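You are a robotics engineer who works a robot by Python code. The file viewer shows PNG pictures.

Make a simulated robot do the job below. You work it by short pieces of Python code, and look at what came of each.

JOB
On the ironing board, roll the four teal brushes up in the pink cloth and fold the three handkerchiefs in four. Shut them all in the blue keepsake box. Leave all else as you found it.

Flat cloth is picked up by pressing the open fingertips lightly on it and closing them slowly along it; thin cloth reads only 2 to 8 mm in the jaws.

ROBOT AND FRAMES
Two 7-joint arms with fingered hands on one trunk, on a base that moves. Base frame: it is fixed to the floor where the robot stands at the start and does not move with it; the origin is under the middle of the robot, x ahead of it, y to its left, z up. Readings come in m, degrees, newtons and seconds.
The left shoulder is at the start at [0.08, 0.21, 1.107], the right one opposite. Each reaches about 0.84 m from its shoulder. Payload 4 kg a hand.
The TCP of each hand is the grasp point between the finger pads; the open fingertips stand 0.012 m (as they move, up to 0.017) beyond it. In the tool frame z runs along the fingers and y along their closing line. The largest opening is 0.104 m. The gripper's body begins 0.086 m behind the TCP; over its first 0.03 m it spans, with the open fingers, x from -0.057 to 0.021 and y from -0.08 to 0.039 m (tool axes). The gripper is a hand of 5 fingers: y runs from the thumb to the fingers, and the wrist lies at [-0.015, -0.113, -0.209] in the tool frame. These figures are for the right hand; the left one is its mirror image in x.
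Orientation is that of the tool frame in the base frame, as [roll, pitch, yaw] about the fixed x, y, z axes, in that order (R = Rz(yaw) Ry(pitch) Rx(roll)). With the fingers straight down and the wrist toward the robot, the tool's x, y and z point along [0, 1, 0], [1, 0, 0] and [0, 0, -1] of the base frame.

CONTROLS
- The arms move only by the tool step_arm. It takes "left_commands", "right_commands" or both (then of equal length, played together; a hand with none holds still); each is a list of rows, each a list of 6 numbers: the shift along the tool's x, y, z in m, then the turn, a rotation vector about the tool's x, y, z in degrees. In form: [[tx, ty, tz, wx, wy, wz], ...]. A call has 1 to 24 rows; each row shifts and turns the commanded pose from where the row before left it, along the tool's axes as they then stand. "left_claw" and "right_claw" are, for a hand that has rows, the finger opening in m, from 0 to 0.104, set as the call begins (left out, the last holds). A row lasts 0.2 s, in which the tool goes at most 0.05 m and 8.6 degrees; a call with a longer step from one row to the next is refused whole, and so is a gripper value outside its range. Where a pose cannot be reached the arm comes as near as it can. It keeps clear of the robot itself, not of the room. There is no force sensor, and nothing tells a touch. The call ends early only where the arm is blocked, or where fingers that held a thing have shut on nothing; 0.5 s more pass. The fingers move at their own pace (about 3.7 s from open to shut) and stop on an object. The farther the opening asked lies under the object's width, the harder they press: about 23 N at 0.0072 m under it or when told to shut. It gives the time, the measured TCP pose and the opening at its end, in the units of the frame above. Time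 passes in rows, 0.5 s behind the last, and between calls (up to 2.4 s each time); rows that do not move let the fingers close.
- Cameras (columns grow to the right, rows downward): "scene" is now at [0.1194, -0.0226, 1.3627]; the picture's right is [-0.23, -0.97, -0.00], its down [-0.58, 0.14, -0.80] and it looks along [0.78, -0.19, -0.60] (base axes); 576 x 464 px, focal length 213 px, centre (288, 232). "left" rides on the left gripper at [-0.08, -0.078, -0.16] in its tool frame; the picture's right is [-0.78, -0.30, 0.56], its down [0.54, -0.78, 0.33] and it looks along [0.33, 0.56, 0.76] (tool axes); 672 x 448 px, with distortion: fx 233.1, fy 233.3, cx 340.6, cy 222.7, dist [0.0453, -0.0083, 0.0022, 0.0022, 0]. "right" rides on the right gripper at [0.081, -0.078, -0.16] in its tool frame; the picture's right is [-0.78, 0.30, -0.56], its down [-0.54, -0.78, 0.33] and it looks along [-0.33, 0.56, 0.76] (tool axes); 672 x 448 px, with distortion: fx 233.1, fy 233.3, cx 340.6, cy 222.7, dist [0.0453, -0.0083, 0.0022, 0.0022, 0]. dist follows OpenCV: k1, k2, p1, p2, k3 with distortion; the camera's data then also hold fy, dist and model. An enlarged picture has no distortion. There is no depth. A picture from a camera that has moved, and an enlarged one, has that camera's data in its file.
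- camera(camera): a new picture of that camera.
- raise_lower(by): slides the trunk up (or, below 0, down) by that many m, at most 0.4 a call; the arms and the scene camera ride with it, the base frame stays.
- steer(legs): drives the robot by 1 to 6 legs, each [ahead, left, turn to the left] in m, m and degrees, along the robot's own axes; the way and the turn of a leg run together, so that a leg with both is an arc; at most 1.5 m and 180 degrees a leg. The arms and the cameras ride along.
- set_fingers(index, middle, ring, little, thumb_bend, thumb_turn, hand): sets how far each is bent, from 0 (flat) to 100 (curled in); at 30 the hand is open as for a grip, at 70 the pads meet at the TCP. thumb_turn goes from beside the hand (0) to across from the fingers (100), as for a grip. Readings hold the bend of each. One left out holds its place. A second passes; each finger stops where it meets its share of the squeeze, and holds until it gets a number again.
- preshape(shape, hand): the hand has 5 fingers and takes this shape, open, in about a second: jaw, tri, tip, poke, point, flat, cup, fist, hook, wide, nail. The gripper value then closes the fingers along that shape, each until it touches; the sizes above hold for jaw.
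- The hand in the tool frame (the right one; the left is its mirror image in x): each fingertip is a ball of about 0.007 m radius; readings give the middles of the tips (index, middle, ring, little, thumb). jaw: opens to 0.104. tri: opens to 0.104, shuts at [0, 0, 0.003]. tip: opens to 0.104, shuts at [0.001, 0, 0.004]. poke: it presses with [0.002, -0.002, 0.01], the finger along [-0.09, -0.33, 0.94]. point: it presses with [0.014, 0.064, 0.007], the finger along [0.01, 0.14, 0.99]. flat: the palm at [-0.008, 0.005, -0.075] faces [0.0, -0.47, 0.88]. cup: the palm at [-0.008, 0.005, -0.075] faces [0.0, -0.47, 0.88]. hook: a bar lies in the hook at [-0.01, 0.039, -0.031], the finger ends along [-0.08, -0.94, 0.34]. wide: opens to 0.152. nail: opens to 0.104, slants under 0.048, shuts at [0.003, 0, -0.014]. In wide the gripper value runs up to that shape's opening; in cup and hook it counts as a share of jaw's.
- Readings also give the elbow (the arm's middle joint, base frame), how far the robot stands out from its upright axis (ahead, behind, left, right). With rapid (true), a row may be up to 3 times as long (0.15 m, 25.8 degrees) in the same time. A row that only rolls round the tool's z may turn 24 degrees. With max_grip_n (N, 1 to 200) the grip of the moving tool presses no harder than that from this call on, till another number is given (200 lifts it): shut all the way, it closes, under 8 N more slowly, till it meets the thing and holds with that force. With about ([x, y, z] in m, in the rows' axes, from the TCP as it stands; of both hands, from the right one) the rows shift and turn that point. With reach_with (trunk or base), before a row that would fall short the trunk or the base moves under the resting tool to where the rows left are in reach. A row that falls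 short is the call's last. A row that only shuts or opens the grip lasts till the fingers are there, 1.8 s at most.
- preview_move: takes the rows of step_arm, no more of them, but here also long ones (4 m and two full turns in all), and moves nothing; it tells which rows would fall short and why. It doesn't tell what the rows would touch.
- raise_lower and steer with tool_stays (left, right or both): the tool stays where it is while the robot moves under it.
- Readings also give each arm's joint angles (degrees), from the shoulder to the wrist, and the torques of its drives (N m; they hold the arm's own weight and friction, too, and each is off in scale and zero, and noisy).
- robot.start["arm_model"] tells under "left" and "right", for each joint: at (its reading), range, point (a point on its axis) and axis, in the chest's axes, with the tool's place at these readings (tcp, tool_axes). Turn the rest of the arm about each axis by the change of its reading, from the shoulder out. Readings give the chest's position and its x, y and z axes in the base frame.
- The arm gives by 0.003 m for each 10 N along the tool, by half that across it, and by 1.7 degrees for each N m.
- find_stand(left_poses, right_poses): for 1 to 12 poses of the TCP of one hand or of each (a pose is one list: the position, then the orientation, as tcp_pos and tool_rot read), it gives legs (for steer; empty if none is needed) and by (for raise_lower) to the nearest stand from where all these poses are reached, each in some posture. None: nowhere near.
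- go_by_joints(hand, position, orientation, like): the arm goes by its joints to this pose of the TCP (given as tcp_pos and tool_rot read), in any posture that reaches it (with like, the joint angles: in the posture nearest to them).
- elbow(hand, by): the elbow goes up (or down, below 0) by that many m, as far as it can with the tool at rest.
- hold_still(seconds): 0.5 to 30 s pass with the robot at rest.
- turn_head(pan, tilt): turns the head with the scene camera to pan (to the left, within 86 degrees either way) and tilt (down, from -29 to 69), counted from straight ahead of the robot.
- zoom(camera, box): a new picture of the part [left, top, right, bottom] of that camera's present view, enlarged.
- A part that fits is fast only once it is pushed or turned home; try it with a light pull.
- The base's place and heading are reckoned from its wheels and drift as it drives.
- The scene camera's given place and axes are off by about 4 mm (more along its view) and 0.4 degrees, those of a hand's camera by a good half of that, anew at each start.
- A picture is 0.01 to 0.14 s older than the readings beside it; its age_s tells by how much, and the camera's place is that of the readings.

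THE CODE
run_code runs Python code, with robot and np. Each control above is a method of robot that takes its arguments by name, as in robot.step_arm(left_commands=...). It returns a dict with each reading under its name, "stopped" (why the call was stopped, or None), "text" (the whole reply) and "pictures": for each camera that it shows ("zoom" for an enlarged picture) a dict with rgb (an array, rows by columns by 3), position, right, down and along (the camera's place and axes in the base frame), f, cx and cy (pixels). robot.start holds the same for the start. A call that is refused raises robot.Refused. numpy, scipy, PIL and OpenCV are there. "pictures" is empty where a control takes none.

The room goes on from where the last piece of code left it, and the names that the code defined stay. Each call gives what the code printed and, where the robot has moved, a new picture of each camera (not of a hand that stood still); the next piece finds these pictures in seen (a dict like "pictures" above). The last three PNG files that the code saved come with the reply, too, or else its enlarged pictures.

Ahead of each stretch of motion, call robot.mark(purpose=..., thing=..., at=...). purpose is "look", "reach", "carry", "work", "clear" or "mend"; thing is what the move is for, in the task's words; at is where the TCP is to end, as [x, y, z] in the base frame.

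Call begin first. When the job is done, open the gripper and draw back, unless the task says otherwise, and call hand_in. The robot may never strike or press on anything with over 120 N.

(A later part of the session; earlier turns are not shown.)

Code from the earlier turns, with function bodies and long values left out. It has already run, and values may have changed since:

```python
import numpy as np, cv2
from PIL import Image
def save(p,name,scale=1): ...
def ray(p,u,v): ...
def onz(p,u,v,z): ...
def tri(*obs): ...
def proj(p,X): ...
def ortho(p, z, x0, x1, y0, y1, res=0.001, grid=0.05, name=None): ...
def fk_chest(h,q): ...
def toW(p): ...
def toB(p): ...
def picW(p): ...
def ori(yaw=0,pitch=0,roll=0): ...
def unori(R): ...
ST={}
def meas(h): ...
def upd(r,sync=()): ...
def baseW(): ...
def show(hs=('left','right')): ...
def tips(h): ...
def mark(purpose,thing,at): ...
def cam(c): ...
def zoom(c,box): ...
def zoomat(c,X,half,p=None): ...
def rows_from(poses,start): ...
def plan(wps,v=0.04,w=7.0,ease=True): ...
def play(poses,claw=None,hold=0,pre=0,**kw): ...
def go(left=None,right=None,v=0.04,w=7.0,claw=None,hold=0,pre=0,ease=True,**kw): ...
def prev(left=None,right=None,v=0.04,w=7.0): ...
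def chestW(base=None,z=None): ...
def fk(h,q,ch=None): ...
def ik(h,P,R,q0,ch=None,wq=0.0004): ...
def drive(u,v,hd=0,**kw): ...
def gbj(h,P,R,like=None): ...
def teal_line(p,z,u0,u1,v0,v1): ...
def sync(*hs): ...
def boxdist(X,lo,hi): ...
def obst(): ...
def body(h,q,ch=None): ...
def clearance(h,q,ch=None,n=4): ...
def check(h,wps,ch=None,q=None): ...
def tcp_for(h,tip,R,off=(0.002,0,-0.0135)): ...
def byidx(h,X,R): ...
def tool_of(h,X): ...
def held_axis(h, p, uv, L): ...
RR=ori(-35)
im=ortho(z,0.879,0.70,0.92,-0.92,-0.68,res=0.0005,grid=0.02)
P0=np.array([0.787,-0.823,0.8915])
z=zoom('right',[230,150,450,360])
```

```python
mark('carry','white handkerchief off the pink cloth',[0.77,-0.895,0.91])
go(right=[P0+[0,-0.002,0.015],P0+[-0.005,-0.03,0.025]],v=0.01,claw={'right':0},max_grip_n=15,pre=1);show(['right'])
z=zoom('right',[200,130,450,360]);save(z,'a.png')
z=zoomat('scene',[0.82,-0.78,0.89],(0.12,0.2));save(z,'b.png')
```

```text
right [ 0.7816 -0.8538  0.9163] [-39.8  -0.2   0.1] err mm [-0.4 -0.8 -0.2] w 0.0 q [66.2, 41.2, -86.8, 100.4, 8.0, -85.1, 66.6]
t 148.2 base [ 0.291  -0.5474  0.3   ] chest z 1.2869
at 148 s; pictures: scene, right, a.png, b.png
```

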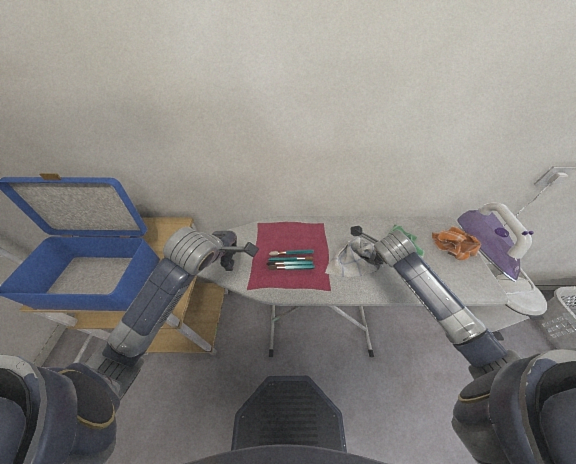

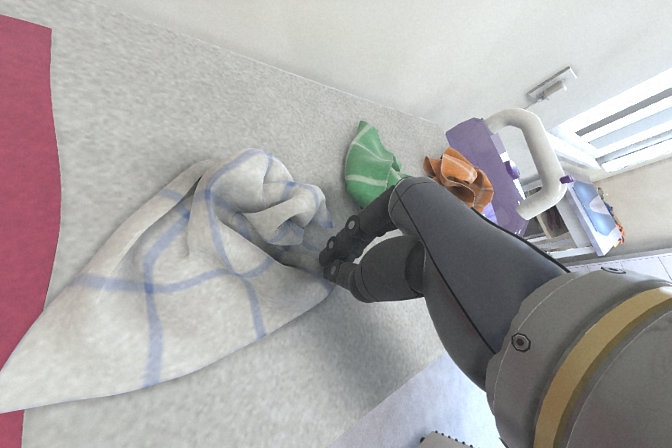

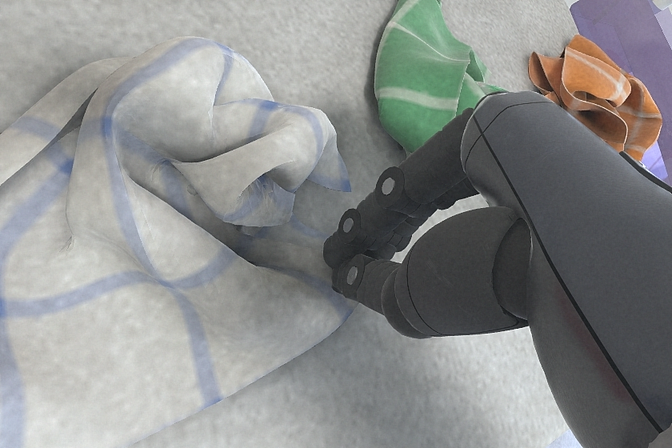

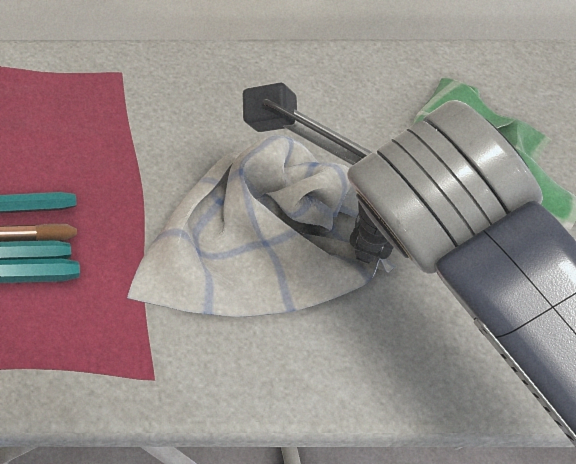

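```python
go(right=[[0.772,-0.885,0.912],[0.765,-0.91,0.898]],v=0.012)
mark('clear','white handkerchief',[0.74,-0.78,0.98])
go(right=[[0.765,-0.91,0.899]],claw={'right':0.035},hold=4)
go(right=[[0.76,-0.91,0.94],([0.735,-0.80,0.985],ori(-10)),([0.725,-0.76,0.985],ori(0))],v=[0.02,0.03,0.03]);show()
s=cam('scene');z=zoomat('scene',[0.82,-0.85,0.89],(0.14,0.28),s);save(z,'a.png')
```

```text
left [ 0.7396 -0.3899  1.    ] [ 0.1  0.2 -0.1] err mm [-0.1  0.1  0. ] w 0.0211 q [51.2, 33.2, -73.6, 119.4, 14.4, -93.6, 35.1]
right [ 0.7238 -0.7604  0.9849] [-0.  -0.  -0.1] err mm [-1.2 -0.4 -0.1] w 0.0353 q [73.9, 48.4, -93.2, 122.0, 27.2, -80.4, 40.9]
t 154.4 base [ 0.291  -0.5474  0.3   ] chest z 1.2867
at 154 s; pictures: scene, right, a.png
```

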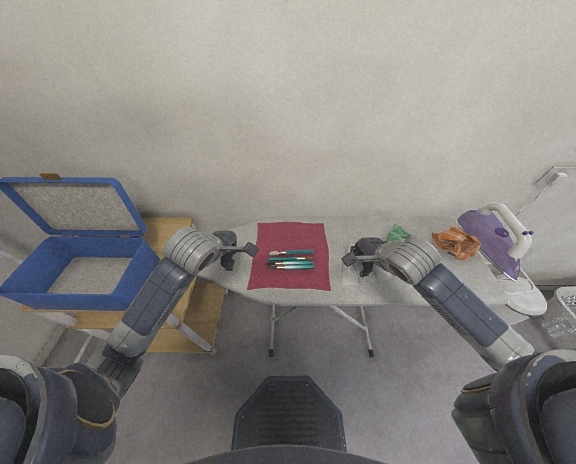

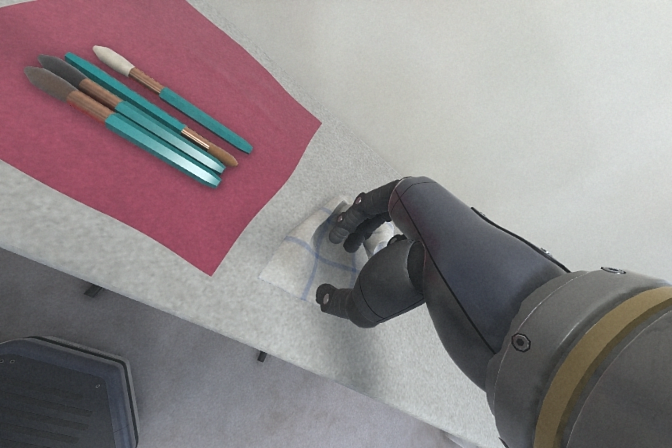

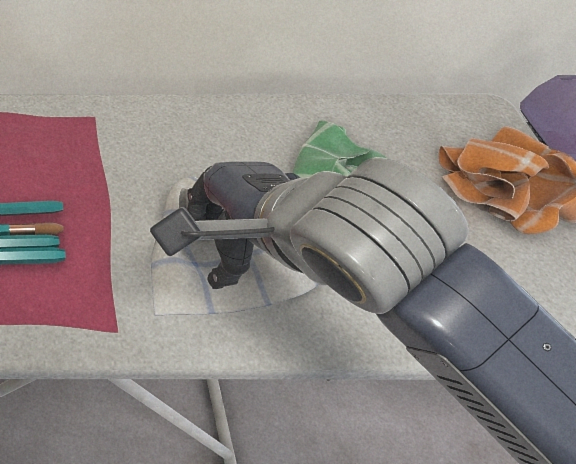

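```python
def pinkmask(im):
    im=im.astype(int);return (im[...,0]-im[...,1]>35)&(im[...,2]>im[...,1])
def edge_profile(p,z,u0,u1,v0,v1,vs):
    res=0.0005;m=pinkmask(ortho(p,z,u0,u1,v0,v1,res=res,grid=0));out=[]
    for v in vs:
        c=int((v1-v)/res);rr=np.nonzero(m[:,c-2:c+3].mean(1)>0.5)[0]
        out.append((v,round(u1-rr.max()*res,4),round(u1-rr.min()*res,4)) if len(rr) else (v,None))
    return out
pl=cam('left');pr=cam('right')
vs=[-0.42,-0.43,-0.45,-0.5,-0.55,-0.6,-0.65,-0.67,-0.68,-0.69]
print(edge_profile(pl,0.879,0.66,1.05,-0.75,-0.38,vs));print(edge_profile(pr,0.879,0.66,1.05,-0.75,-0.38,vs))
mark('reach','pink cloth',[0.735,-0.447,0.8915])
upd(robot.preshape(shape='tri',hand='left'));sync()
Lw=[([0.735,-0.43,0.95],ori(-8)),([0.734,-0.445,0.915],ori(-12))]
Rw=[([0.728,-0.70,0.95],ori(8)),([0.729,-0.663,0.915],ori(12))]
prev(Lw,Rw,v=0.015)
go(Lw,Rw,v=0.015,claw={'left':0.03,'right':0.03},hold=6);show()
pl=cam('left');pr=cam('right')
ims=[]
for p_,h in((pl,'left'),(pr,'right')):
    im=ortho(p_,0.879,0.67,0.88,-0.72,-0.39,res=0.0006,grid=0.02)
    for hh in('left','right'):
        for t in tips(hh)[[0,1,4]]: cv2.circle(im,(int((-0.39-t[1])/0.0006),int((0.88-t[0])/0.0006)),11,(0,255,255),1)
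    ims.append(im)
Image.fromarray(np.hstack(ims)).save('a.png')
print(ST['left_fingertips'],ST['right_fingertips'])
```

```text
[(-0.42, np.float64(0.702), np.float64(0.7325)), (-0.43, np.float64(0.7035), np.float64(0.9985)), (-0.45, np.float64(0.7065), np.float64(0.999)), (-0.5, np.float64(0.71), np.float64(1.0005)), (-0.55, np.float64(0.707), np.float64(1.005)), (-0.6, np.float64(0.7065), np.float64(1.001)), (-0.65, np.float64(0.7505), np.float64(0.9935)), (-0.67, np.float64(0.774), np.float64(0.994)), (-0.68, np.float64(0.786), np.float64(0.995)), (-0.69, np.float64(0.7975), np.float64(0.9945))]
[(-0.42, np.float64(0.822), np.float64(0.8295)), (-0.43, np.float64(0.8105), np.float64(0.881)), (-0.45, np.float64(0.787), np.float64(0.952)), (-0.5, np.float64(0.729), np.float64(0.9985)), (-0.55, np.float64(0.7075), np.float64(1.0025)), (-0.6, np.float64(0.707), np.float64(0.9975)), (-0.65, np.float64(0.702), np.float64(0.9905)), (-0.67, np.float64(0.6985), np.float64(0.99)), (-0.68, np.float64(0.6975), np.float64(0.9905)), (-0.69, np.float64(0.787), np.float64(0.9905))]
10 rows; every row is in reach
left fingertips at the last pose, as now bent (base frame): [[0.739, -0.539, 0.912], [0.743, -0.523, 0.911], [0.688, -0.489, 0.971], [0.69, -0.477, 0.977], [0.63, -0.498, 0.913]]
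right fingertips at the last pose, as now bent (base frame): [[0.684, -0.719, 0.912], [0.687, -0.736, 0.911], [0.657, -0.756, 0.971], [0.657, -0.767, 0.977], [0.635, -0.733, 0.912]]
left [ 0.7339 -0.4448  0.915 ] [-11.9   0.1  -0.1] err mm [-0.1  0.2  0. ] w 0.0291 q [59.1, 23.6, -90.1, 110.4, 8.3, -75.2, 27.0]
right [ 0.7292 -0.663   0.9158] [12.3  0.2  0.1] err mm [ 0.2 -0.   0.8] w 0.0291 q [61.9, 40.8, -102.1, 112.2, 16.3, -70.3, 41.7]
t 158.8 base [ 0.291  -0.5474  0.3   ] chest z 1.287
[[-0.009, 0.0213, 0.0034], [0.0084, 0.0218, 0.0042], [0.0247, -0.007, -0.055], [0.0368, -0.0081, -0.062], [-0.0002, -0.0237, 0.0023]] [[0.0086, 0.0217, 0.0039], [-0.0096, 0.0225, 0.0041], [-0.0252, -0.0065, -0.0562], [-0.0373, -0.0078, -0.0624], [-0.0004, -0.0229, 0.0033]]
at 159 s; pictures: scene, right, left, a.png
```

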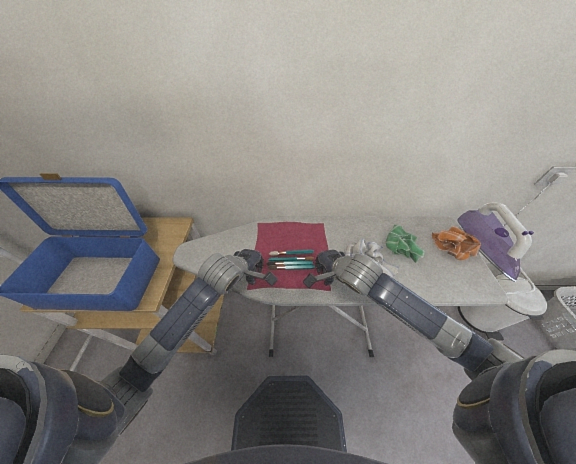

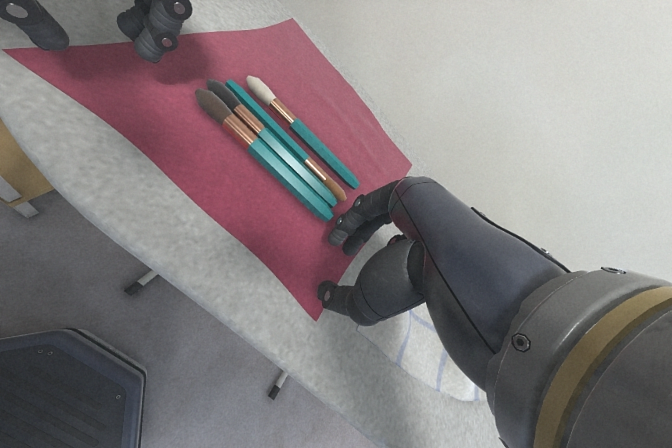

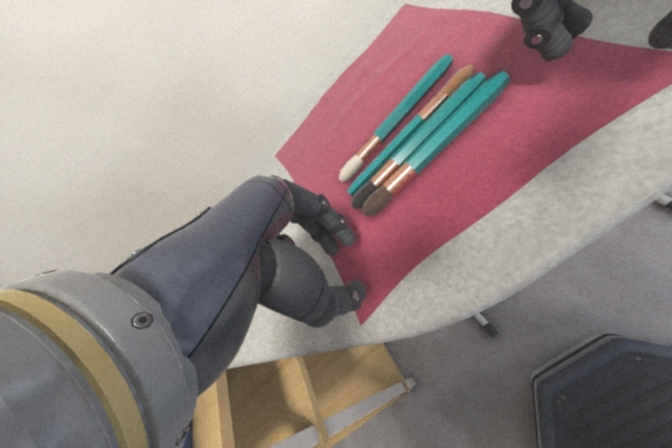

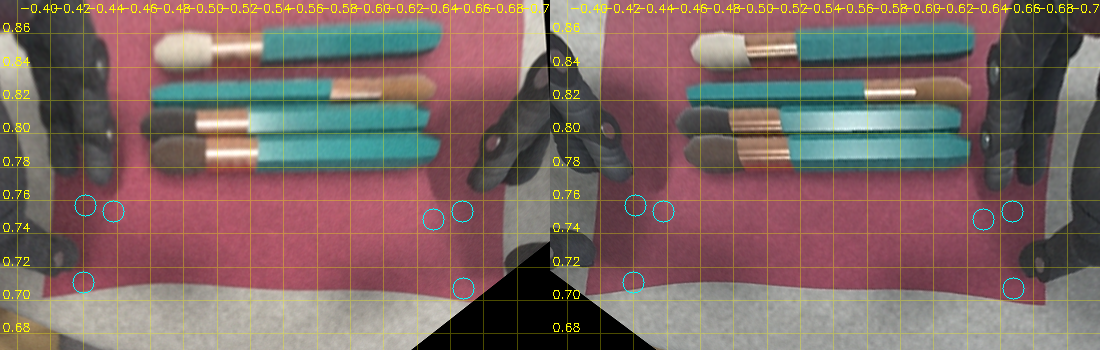

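```python
sync()
PL=np.array([0.734,-0.445,0.8912]);PR=np.array([0.729,-0.663,0.8916])
go([(PL+[0,0,0.007],ori(-12,1.5)),PL],[(PR+[0,0,0.007],ori(12,1)),PR],v=[0.012,0.004]);show()
go([PL],[PR],claw={'left':0,'right':0},max_grip_n=6,hold=8);show()
za=zoom('left',[280,190,420,340]);zb=zoom('right',[250,190,390,340])
mark('work','pink cloth over the brushes',[0.82,-0.445,0.91])
go([PL+[0.008,0,0.018]],[PR+[0.008,0,0.018]],v=0.007,claw={'left':0,'right':0},max_grip_n=15,pre=1);show()
Image.fromarray(np.hstack([za['rgb'],zb['rgb']]).astype(np.uint8)).save('a.png')
```

```text
left [ 0.7334 -0.4451  0.892 ] [-12.3   1.3   0.1] err mm [-0.6 -0.1  0.8] w 0.0291 q [66.2, 21.3, -97.5, 108.0, 5.3, -69.3, 26.0]
right [ 0.729  -0.6623  0.8922] [12.   0.9  0. ] err mm [0.  0.7 0.6] w 0.0291 q [64.5, 38.7, -106.4, 109.4, 12.4, -65.9, 42.5]
t 160.1 base [ 0.291  -0.5474  0.3   ] chest z 1.287
left [ 0.7331 -0.445   0.8924] [-12.2   1.2   0.2] err mm [-0.9  0.   1.2] w 0.0 q [66.1, 21.3, -97.4, 108.0, 5.4, -69.4, 26.0]
right [ 0.7296 -0.6627  0.8931] [12.   1.1 -0.1] err mm [0.6 0.3 1.5] w 0.0 q [64.4, 38.8, -106.3, 109.5, 12.3, -65.9, 42.5]
t 164.0 base [ 0.291  -0.5474  0.3   ] chest z 1.287
left [ 0.7416 -0.4455  0.9095] [-12.3   1.3   0.2] err mm [-0.4 -0.5  0.3] w 0.0 q [59.2, 23.0, -90.1, 108.8, 7.4, -72.6, 26.2]
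right [ 0.7364 -0.6629  0.9092] [12.   0.9  0. ] err mm [-0.6  0.1 -0.4] w 0.0 q [61.4, 40.6, -102.3, 110.4, 15.2, -68.4, 42.2]
t 165.7 base [ 0.291  -0.5474  0.3   ] chest z 1.2868
at 166 s; pictures: scene, right, left, a.png
```

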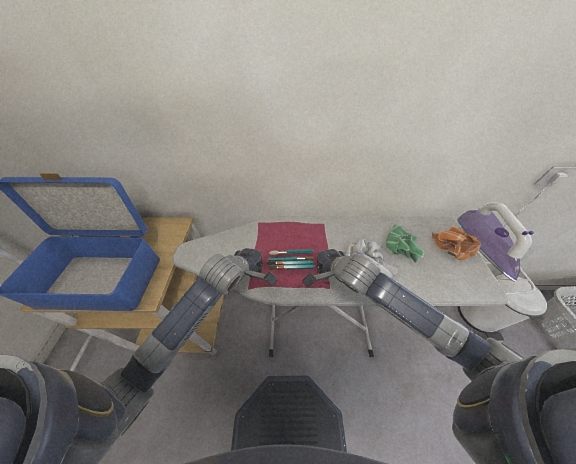

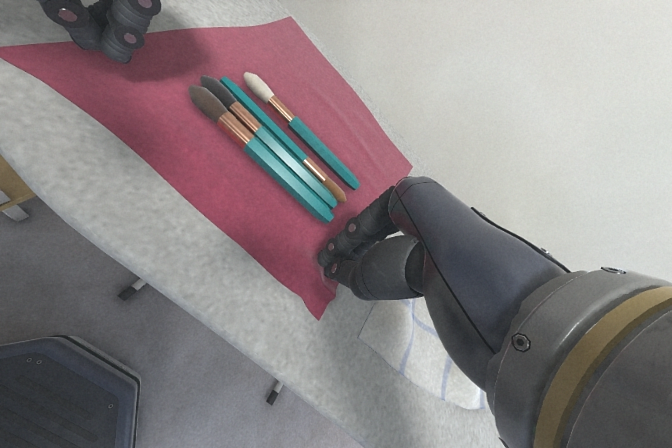

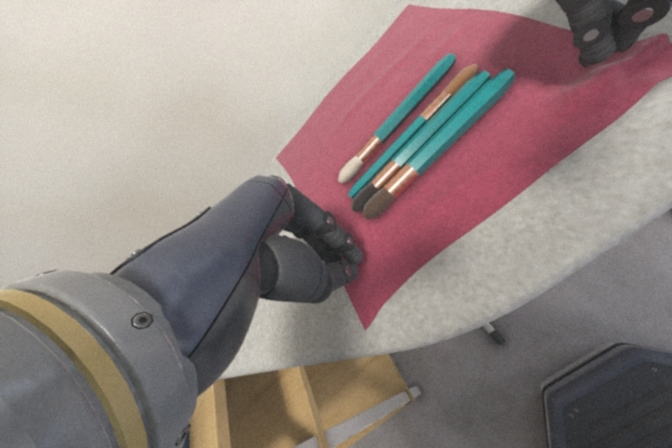

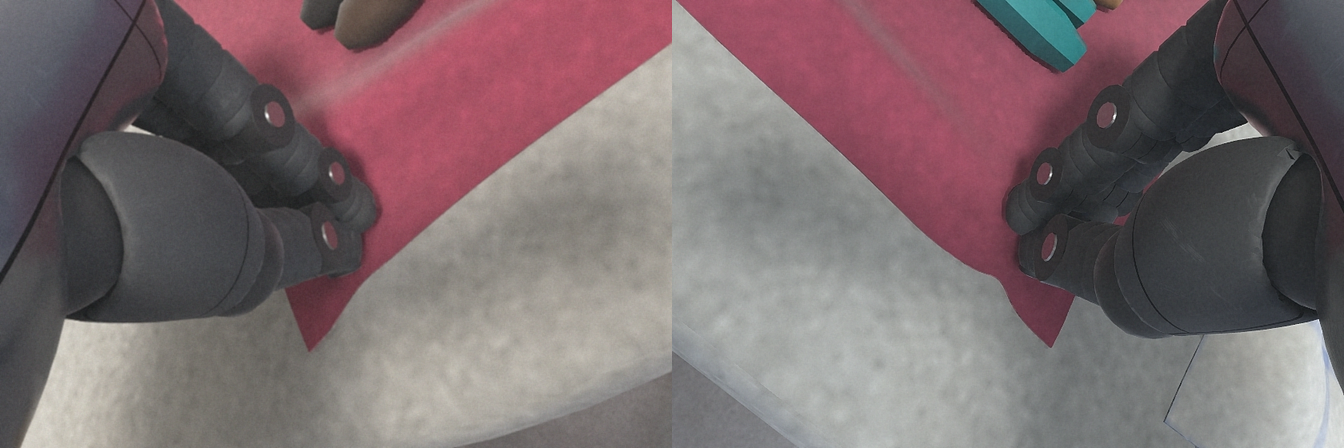

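```python
za=zoom('left',[540,0,672,130]);zb=zoom('right',[0,0,190,130])
zc_=zoom('left',[280,190,420,340]);zd=zoom('right',[250,190,390,340])
Image.fromarray(np.vstack([np.hstack([za['rgb'],zb['rgb']]),np.hstack([zc_['rgb'],zd['rgb']])]).astype(np.uint8)).save('a.png')
print(ST['left_fingertips'],ST['right_fingertips'])
```

```text
[[-0.0089, 0.0021, 0.0039], [0.0085, 0.003, 0.0041], [0.0251, -0.006, -0.0592], [0.0371, -0.0074, -0.0642], [0.0006, -0.0042, 0.0026]] [[0.0112, 0.0006, 0.0029], [-0.008, -0.0013, 0.0038], [-0.0246, -0.0044, -0.0666], [-0.0365, -0.0064, -0.0706], [0.001, -0.0042, 0.0033]]
at 167 s; pictures: a.png
```

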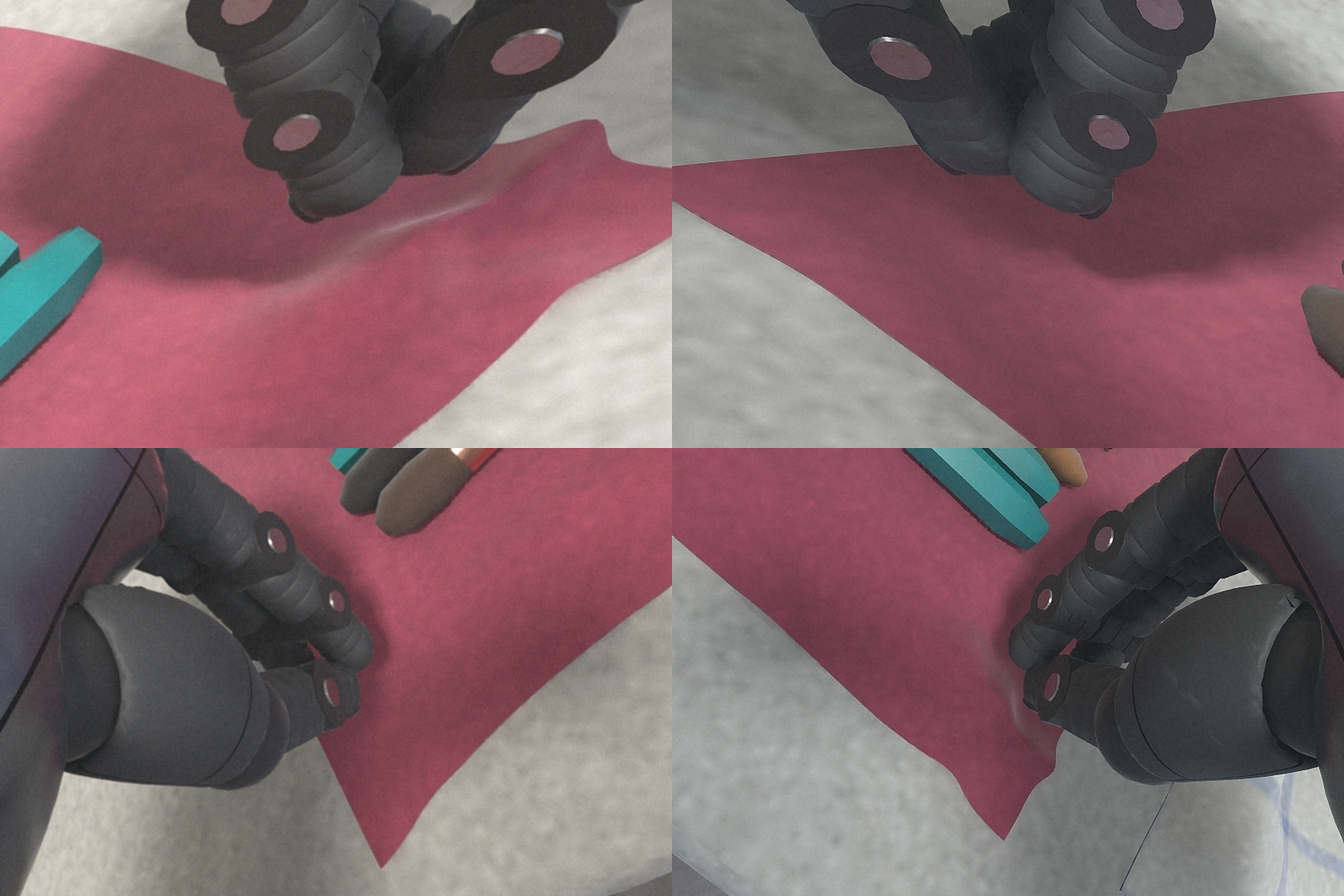

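```python
mark('mend','pink cloth',[0.752,-0.439,0.891])
RL=ori(-5,1);RR=ori(5,1)
PL=np.array([0.754,-0.4385,0.8905]);PR=np.array([0.750,-0.671,0.8908])
go([(PL+[0,0,0.018],RL)],[(PR+[0,0,0.018],RR)],v=0.004,claw={'left':0.07,'right':0.07},max_grip_n=200,hold=6);show()
print(ST['left_fingertips'],ST['right_fingertips'])
def foot(u0,u1,v0,v1,z=0.879,res=0.0006,name='a.png',cams=('left','right'),hands=('left','right'),grid=0.02):
    ims=[]
    for c in cams:
        im=ortho(cam(c),z,u0,u1,v0,v1,res=res,grid=grid)
        for hh in hands:
            for t in tips(hh)[[0,1,4]]: cv2.circle(im,(int((v1-t[1])/res),int((u1-t[0])/res)),int(0.007/res),(0,255,255),1)
        ims.append(im)
    Image.fromarray(np.hstack(ims)).save(name)
foot(0.67,0.88,-0.72,-0.39)
```

```text
left [ 0.7538 -0.4383  0.9085] [-5.1  0.8 -0. ] err mm [-0.2  0.2  0. ] w 0.0685 q [53.3, 22.8, -84.6, 106.7, 3.4, -75.2, 32.7]
right [ 0.7503 -0.671   0.9088] [4.9 1.  0.1] err mm [0.3 0.  0. ] w 0.0707 q [58.8, 38.4, -98.6, 108.4, 11.5, -71.9, 46.8]
t 169.2 base [ 0.291  -0.5474  0.3   ] chest z 1.2868
[[-0.0091, 0.0422, 0.0042], [0.0082, 0.0413, 0.0038], [0.0254, -0.0069, -0.0561], [0.0364, -0.0081, -0.0615], [-0.0002, -0.0425, 0.0034]] [[0.009, 0.0421, 0.0038], [-0.0088, 0.0418, 0.0039], [-0.024, -0.007, -0.056], [-0.0364, -0.0083, -0.0628], [-0.0004, -0.0445, 0.0032]]
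at 169 s; pictures: scene, right, left, a.png
```

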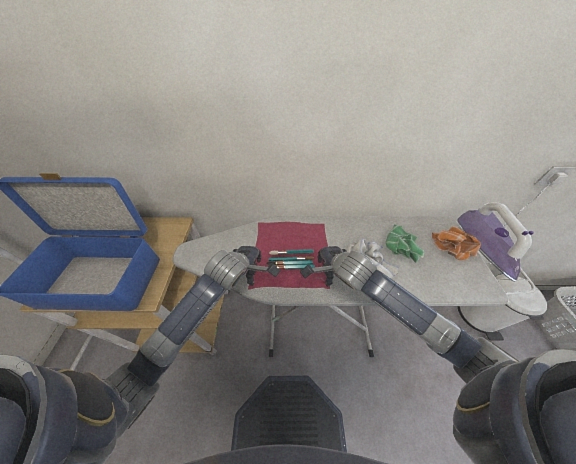

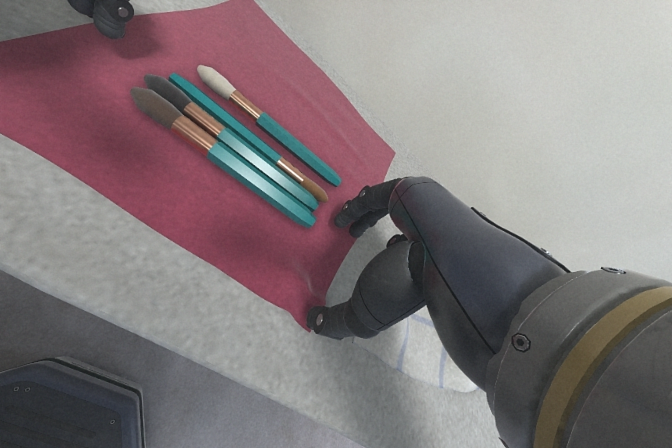

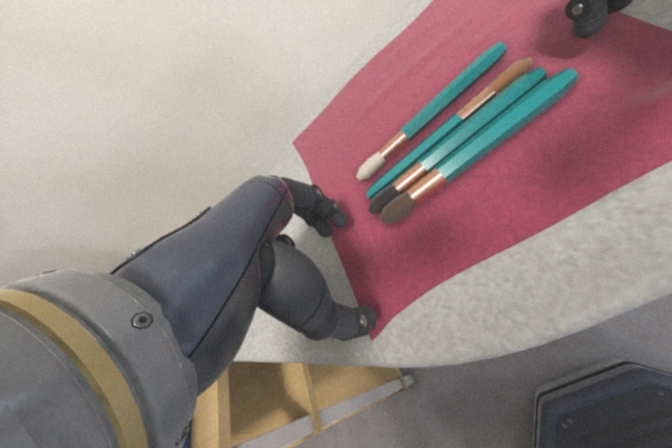

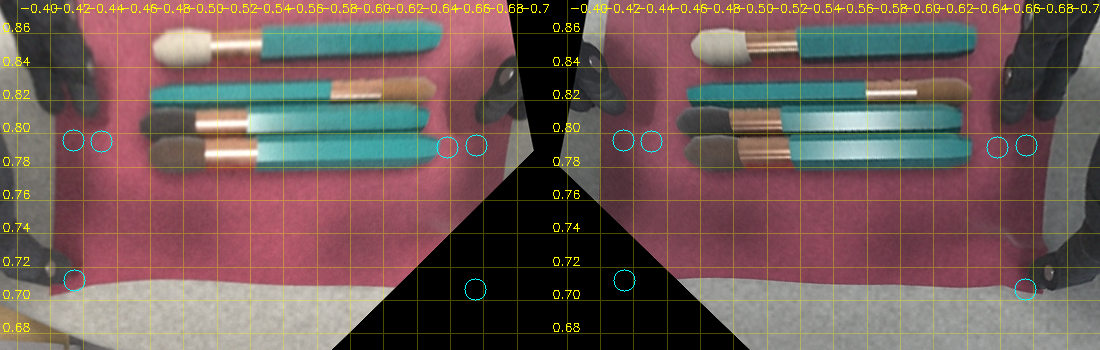

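```python
sync()
PL=np.array([0.758,-0.4385,0.8903]);PR=np.array([0.757,-0.671,0.8905])
go([(PL+[0,0,0.006],RL),PL],[(PR+[0,0,0.006],RR),PR],v=[0.01,0.004]);show()
def lin(P0,P1,R,n): return [(P0+(P1-P0)*(i+1)/n,R) for i in range(n)]
d=np.array([-0.016,0,0])
play({'left':lin(PL,PL+d,RL,11),'right':lin(PR,PR+d,RR,11)},claw={'left':0.028,'right':0.028},max_grip_n=5);show()
def quad(name='a.png',b1=[500,0,672,130],b2=[0,0,190,130]):
    za=zoom('left',b1);zb=zoom('right',b2);zc_=zoom('left',[260,170,440,350]);zd=zoom('right',[232,170,412,350])
    Image.fromarray(np.vstack([np.hstack([za['rgb'],zb['rgb']]),np.hstack([zc_['rgb'],zd['rgb']])]).astype(np.uint8)).save(name)
quad()
```

```text
left [ 0.7579 -0.4384  0.8912] [-5.1  0.8 -0. ] err mm [-0.1  0.1  0.9] w 0.0685 q [54.4, 22.3, -86.4, 103.6, 2.8, -71.7, 33.1]
right [ 0.7568 -0.6708  0.8917] [4.9 0.9 0.2] err mm [-0.2  0.2  1.2] w 0.0704 q [58.5, 37.5, -99.2, 104.8, 10.5, -68.6, 46.6]
t 170.5 base [ 0.291  -0.5474  0.3   ] chest z 1.287
left [ 0.7434 -0.438   0.8915] [-5.1  1.   0.1] err mm [1.4 0.5 1.2] w 0.017 q [61.1, 19.4, -91.9, 106.5, 0.5, -72.0, 31.7]
right [ 0.7416 -0.6712  0.892 ] [4.9 1.  0.2] err mm [ 0.6 -0.2  1.5] w 0.0267 q [62.3, 36.5, -103.0, 107.7, 8.7, -69.3, 47.2]
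t 173.2 base [ 0.2911 -0.5474  0.3   ] chest z 1.2869
at 173 s; pictures: scene, right, left, a.png
```

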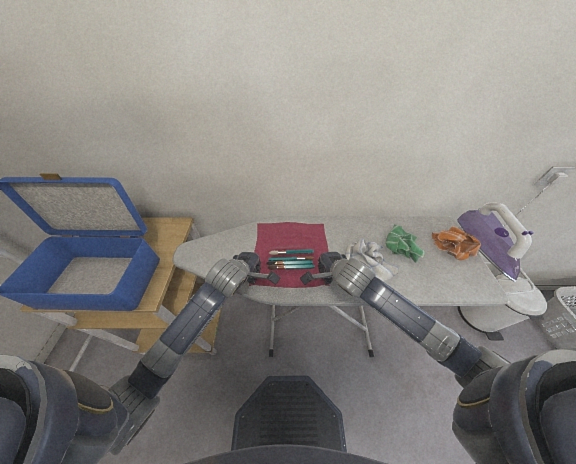

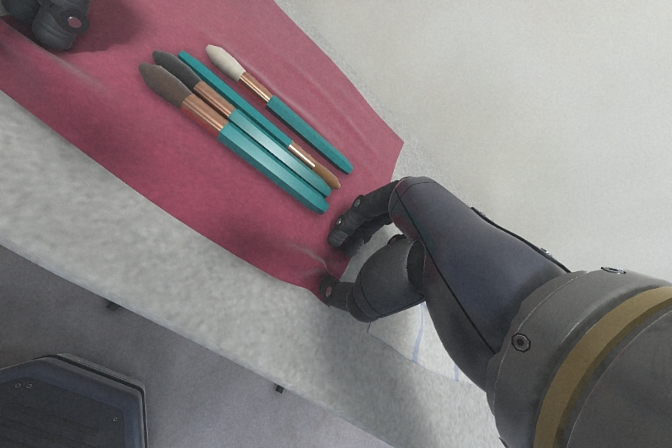

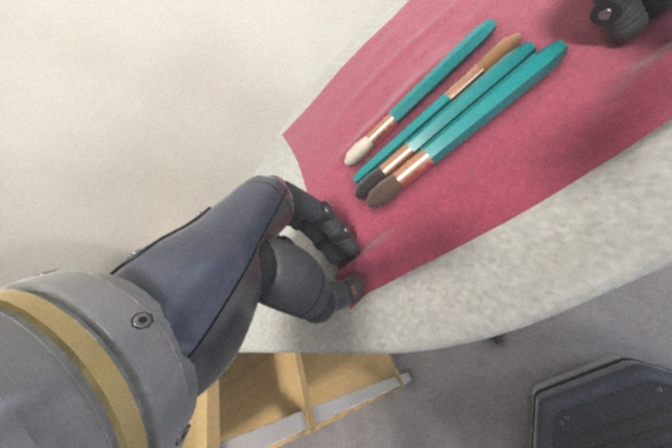

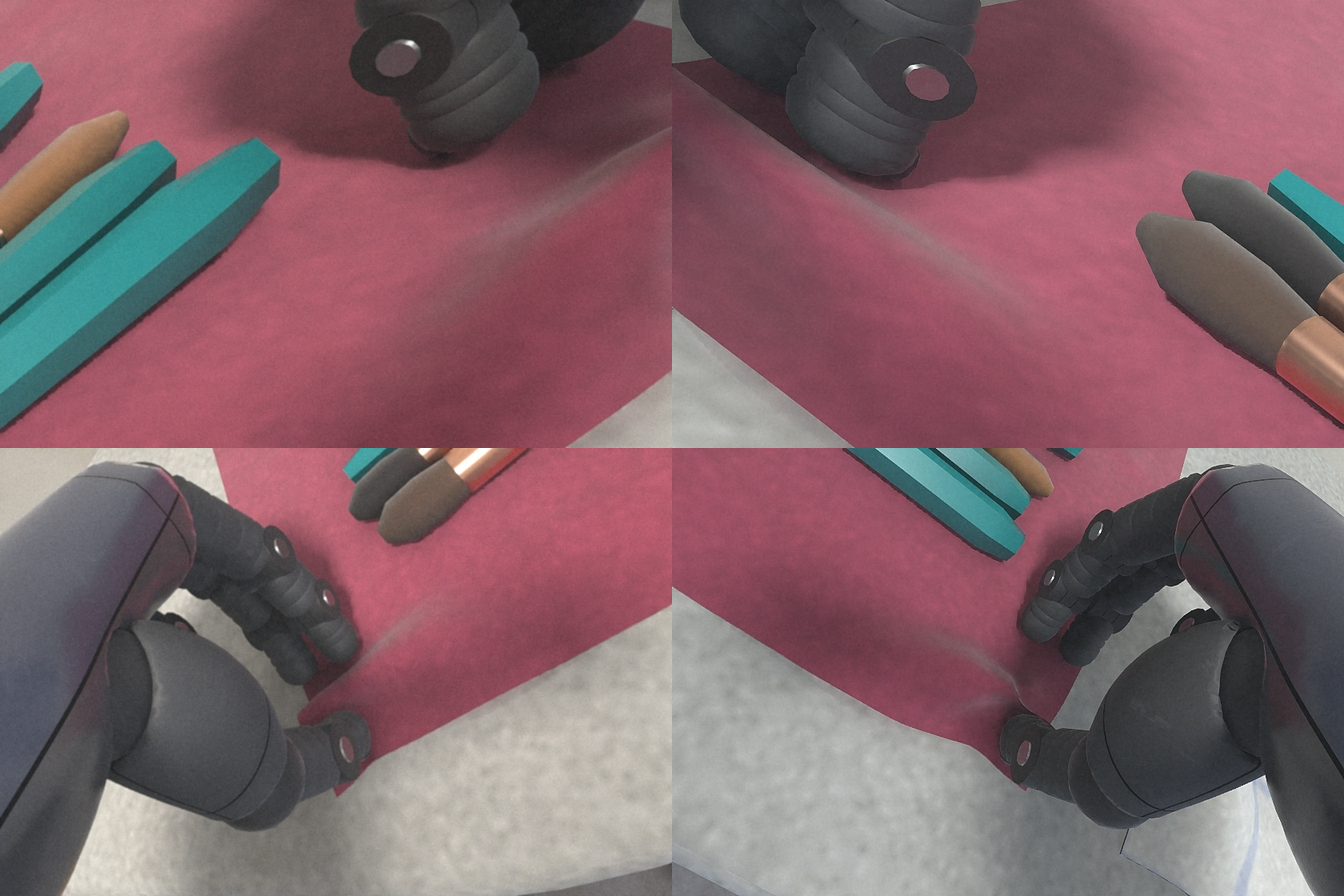

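```python
PL1=PL+d+[-0.002,0,-0.0005];PR1=PR+d+[-0.006,0,-0.0005]
play({'left':lin(PL+d,PL1,RL,9),'right':lin(PR+d,PR1,RR,9)},claw={'left':0,'right':0},max_grip_n=5,hold=2);show()
quad('a.png',[540,0,672,130],[0,0,150,130])
go([PL1+[0.006,0,0.014]],[PR1+[0.006,0,0.014]],v=0.006,claw={'left':0,'right':0},max_grip_n=15,pre=2);show()
quad('b.png',[540,0,672,130],[0,0,150,130])
```

```text
left [ 0.741  -0.4384  0.8908] [-5.1  0.9 -0. ] err mm [1.  0.1 1. ] w 0.0025 q [61.9, 19.1, -92.7, 106.7, 0.2, -72.1, 31.6]
right [ 0.7361 -0.6708  0.8927] [ 5.   1.1 -0.1] err mm [1.1 0.2 2.7] w 0.0 q [63.0, 37.0, -104.7, 108.8, 8.1, -69.8, 48.3]
t 177.1 base [ 0.291  -0.5474  0.3   ] chest z 1.2867
left [ 0.7464 -0.4387  0.9029] [-5.1  0.9 -0. ] err mm [ 0.4 -0.2 -0.9] w 0.0 q [56.9, 20.8, -87.9, 107.3, 1.8, -74.5, 32.0]
right [ 0.7408 -0.6709  0.9041] [ 5.   0.9 -0.2] err mm [-0.2  0.1  0.1] w 0.0 q [60.8, 37.8, -101.5, 109.4, 9.9, -71.9, 47.5]
t 178.9 base [ 0.291  -0.5474  0.3   ] chest z 1.2867
at 179 s; pictures: scene, right, left, a.png, b.png
```

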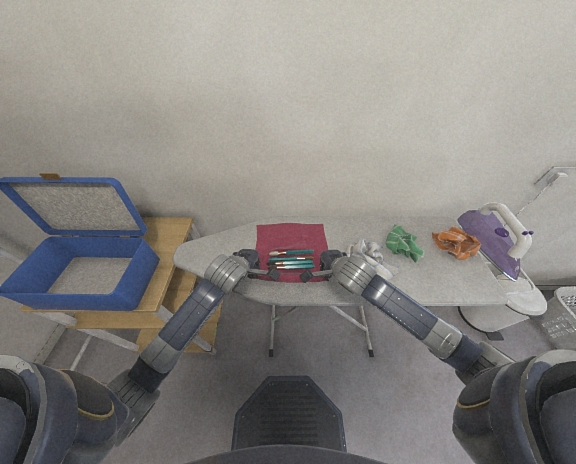

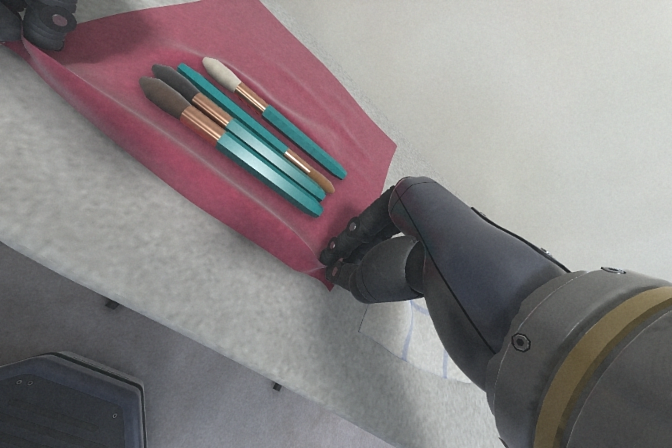

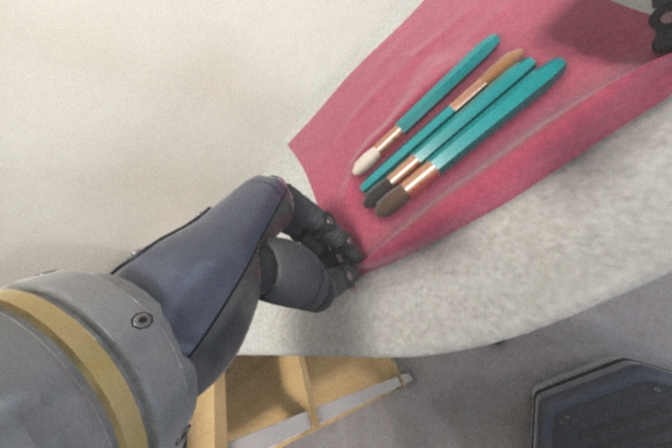

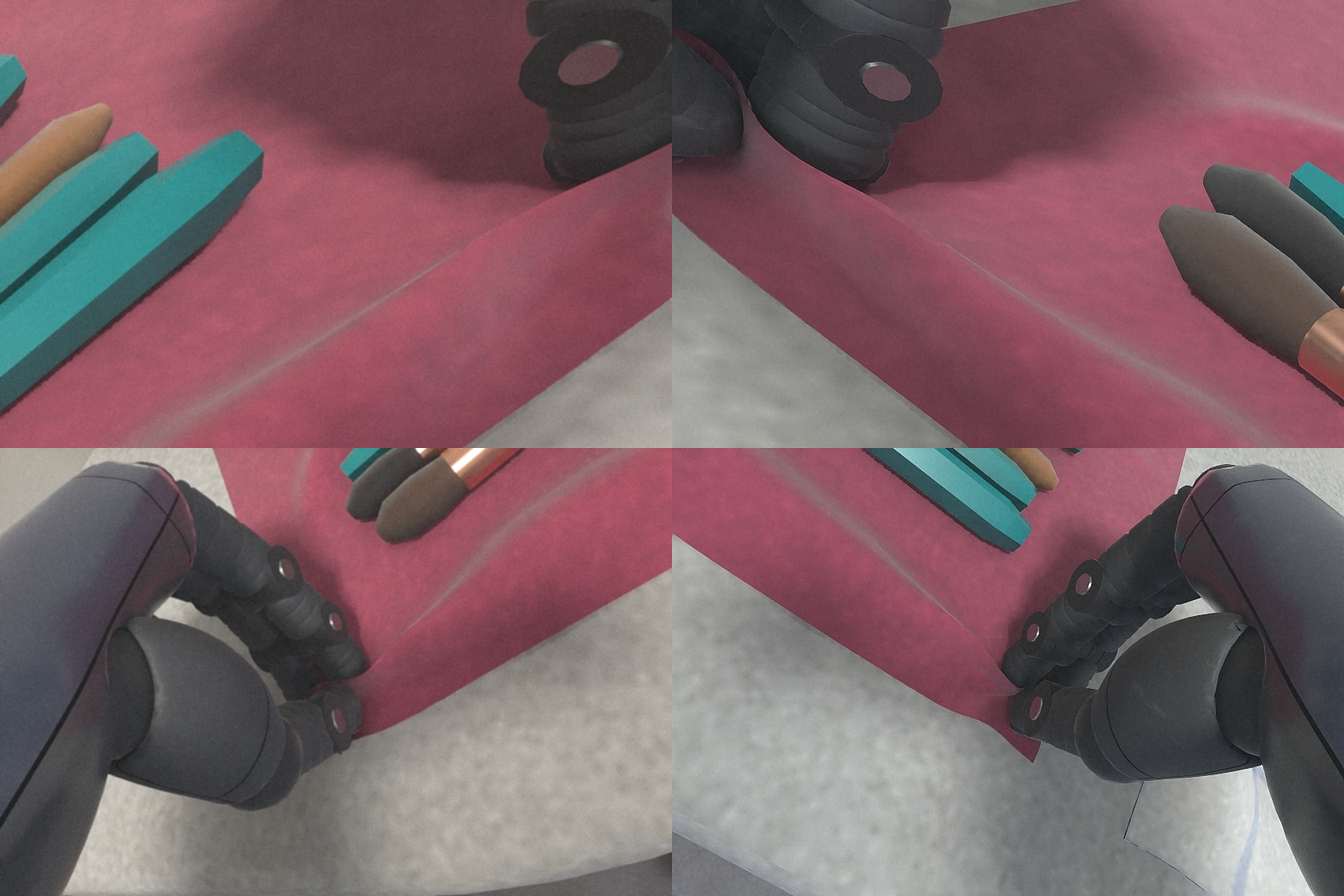

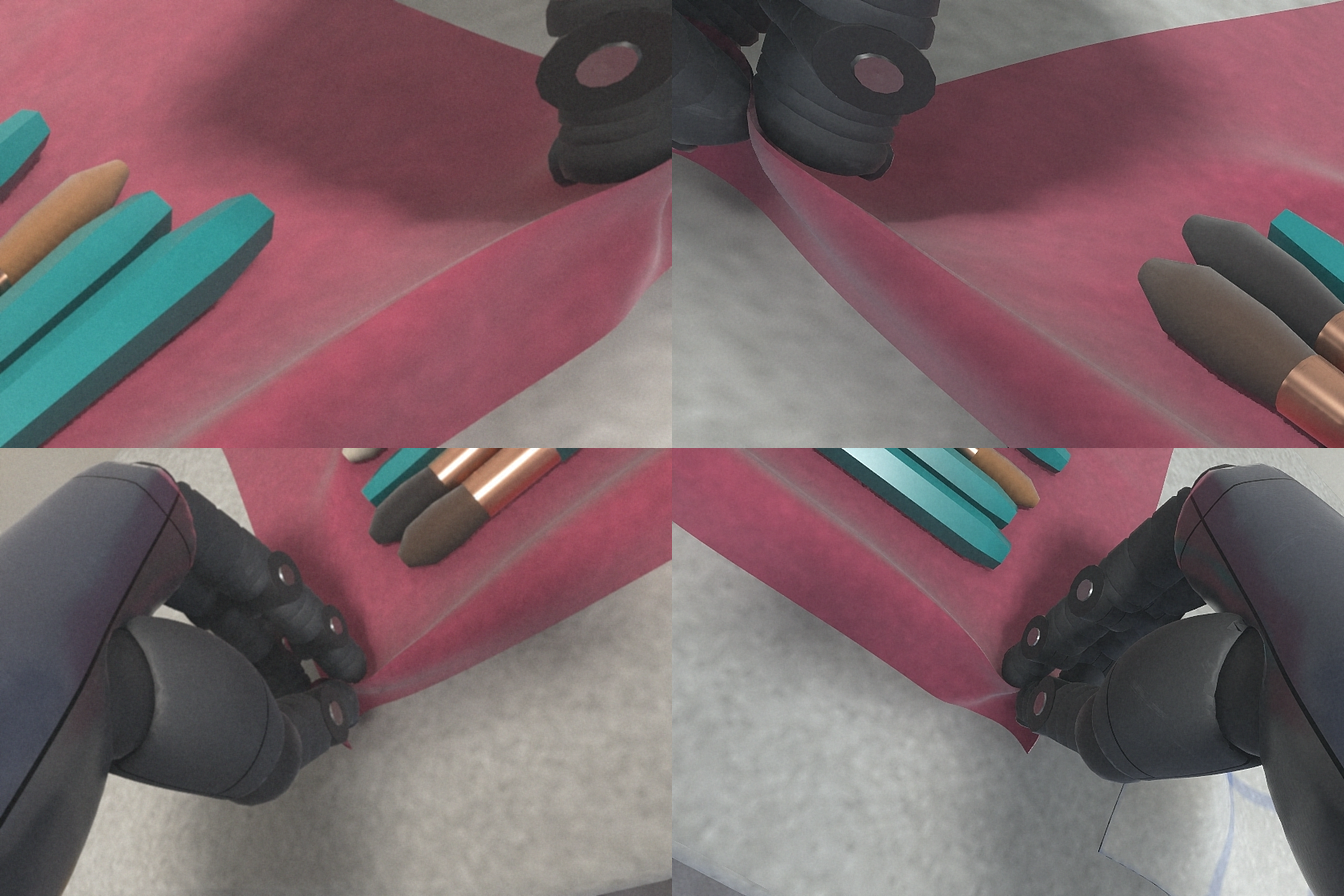

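```python
mark('work','pink cloth over the brushes',[0.835,-0.437,0.91])
Lw=[([0.762,-0.437,0.921],ori(-5,-8,-5)),([0.785,-0.436,0.927],ori(-5,-18,-10)),([0.80,-0.436,0.924],ori(-5,-25,-10))]
Rw=[([0.757,-0.672,0.921],ori(5,-8,5)),([0.781,-0.673,0.927],ori(5,-18,10)),([0.796,-0.673,0.924],ori(5,-25,10))]
prev(Lw,Rw,v=0.008,w=4)
go(Lw,Rw,v=0.008,w=4);show()
s=cam('scene');z=zoomat('scene',[0.84,-0.555,0.89],(0.15,0.17),s);save(z,'a.png',1.5)
```

```text
10 rows; every row is in reach
left fingertips at the last pose, as now bent (base frame): [[0.754, -0.522, 0.92], [0.755, -0.502, 0.921], [0.783, -0.481, 0.98], [0.784, -0.469, 0.983], [0.747, -0.512, 0.925]]
right fingertips at the last pose, as now bent (base frame): [[0.728, -0.737, 0.921], [0.726, -0.757, 0.918], [0.748, -0.783, 0.98], [0.748, -0.796, 0.984], [0.72, -0.747, 0.924]]
left [ 0.8003 -0.4366  0.9238] [ -5.3 -24.9  -9.9] err mm [ 0.3 -0.6 -0.2] w 0.0 q [28.1, 46.4, -59.0, 79.0, 41.1, -88.7, 31.7]
right [ 0.7961 -0.6728  0.9244] [  4.9 -24.8   9.9] err mm [0.1 0.2 0.4] w 0.0 q [36.0, 52.9, -72.0, 81.0, 50.4, -83.5, 36.0]
t 181.3 base [ 0.291  -0.5474  0.3   ] chest z 1.2867
at 181 s; pictures: scene, right, left, a.png
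```

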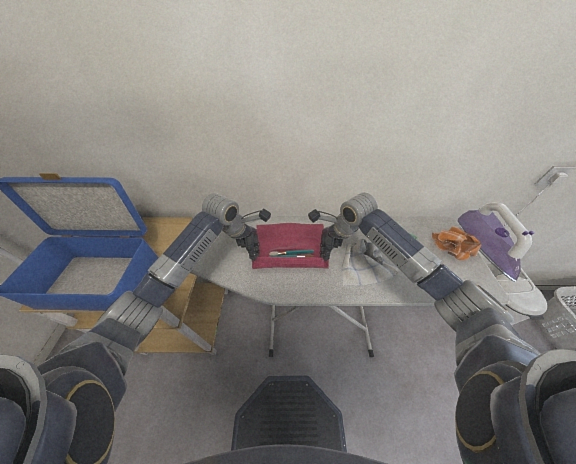

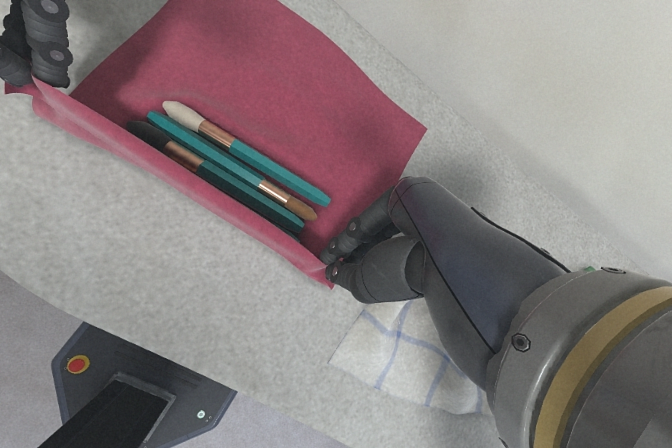

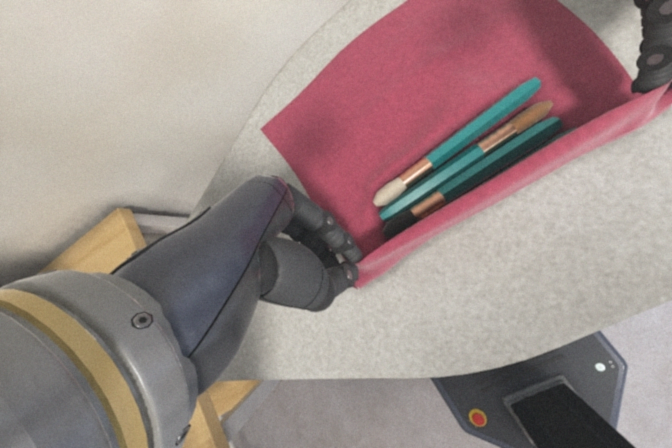

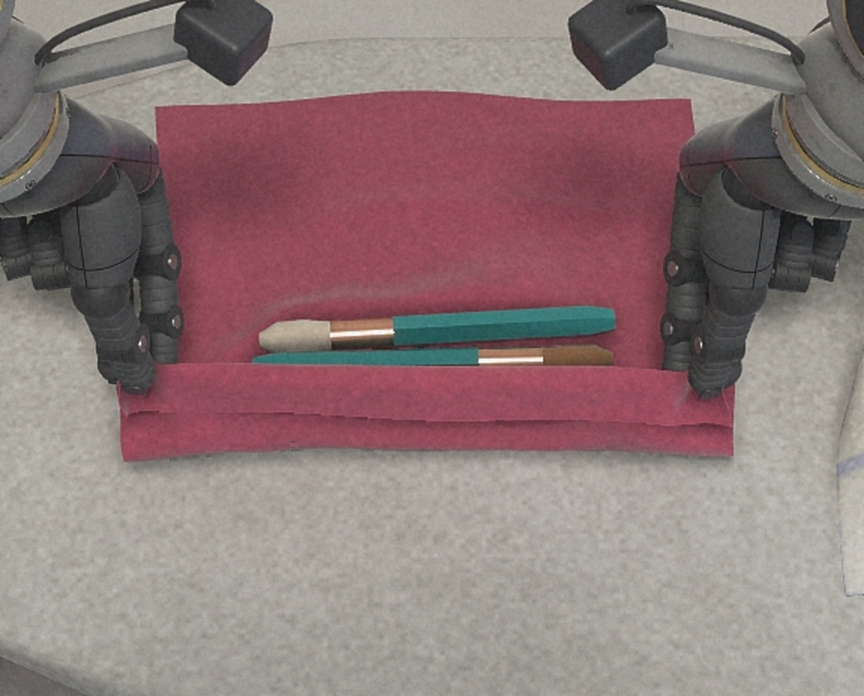

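```python
Lw=[([0.825,-0.436,0.916],ori(-5,-35,-10)),([0.843,-0.436,0.909],ori(-5,-42,-10))]
Rw=[([0.823,-0.673,0.916],ori(5,-35,10)),([0.843,-0.673,0.909],ori(5,-42,10))]
prev(Lw,Rw,v=0.008,w=4)
go(Lw,Rw,v=0.008,w=4);show()
s=cam('scene');z=zoomat('scene',[0.86,-0.555,0.89],(0.13,0.17),s);save(z,'a.png',1.5)
def both(X,half,name='b.png'):
    Image.fromarray(np.hstack([zoomat(c,X,half)['rgb'] for c in('left','right')]).astype(np.uint8)).save(name)
both([0.83,-0.555,0.89],(0.05,0.13))
```

```text
8 rows; every row is in reach
left fingertips at the last pose, as now bent (base frame): [[0.797, -0.526, 0.904], [0.797, -0.505, 0.907], [0.841, -0.488, 0.956], [0.843, -0.476, 0.959], [0.791, -0.516, 0.912]]
right fingertips at the last pose, as now bent (base frame): [[0.773, -0.742, 0.906], [0.771, -0.762, 0.903], [0.81, -0.788, 0.956], [0.812, -0.801, 0.96], [0.768, -0.752, 0.91]]
left [ 0.8439 -0.436   0.9086] [ -5.2 -41.8  -9.9] err mm [ 0.9 -0.  -0.4] w 0.0 q [10.6, 61.0, -52.4, 40.4, 52.6, -90.6, 21.3]
right [ 0.8433 -0.6723  0.909 ] [  4.7 -42.    9.6] err mm [ 0.3  0.7 -0. ] w 0.0 q [15.1, 64.2, -64.5, 41.3, 63.1, -87.9, 22.4]
t 183.5 base [ 0.291  -0.5474  0.3   ] chest z 1.2867
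at 184 s; pictures: scene, right, left, a.png, b.png
```

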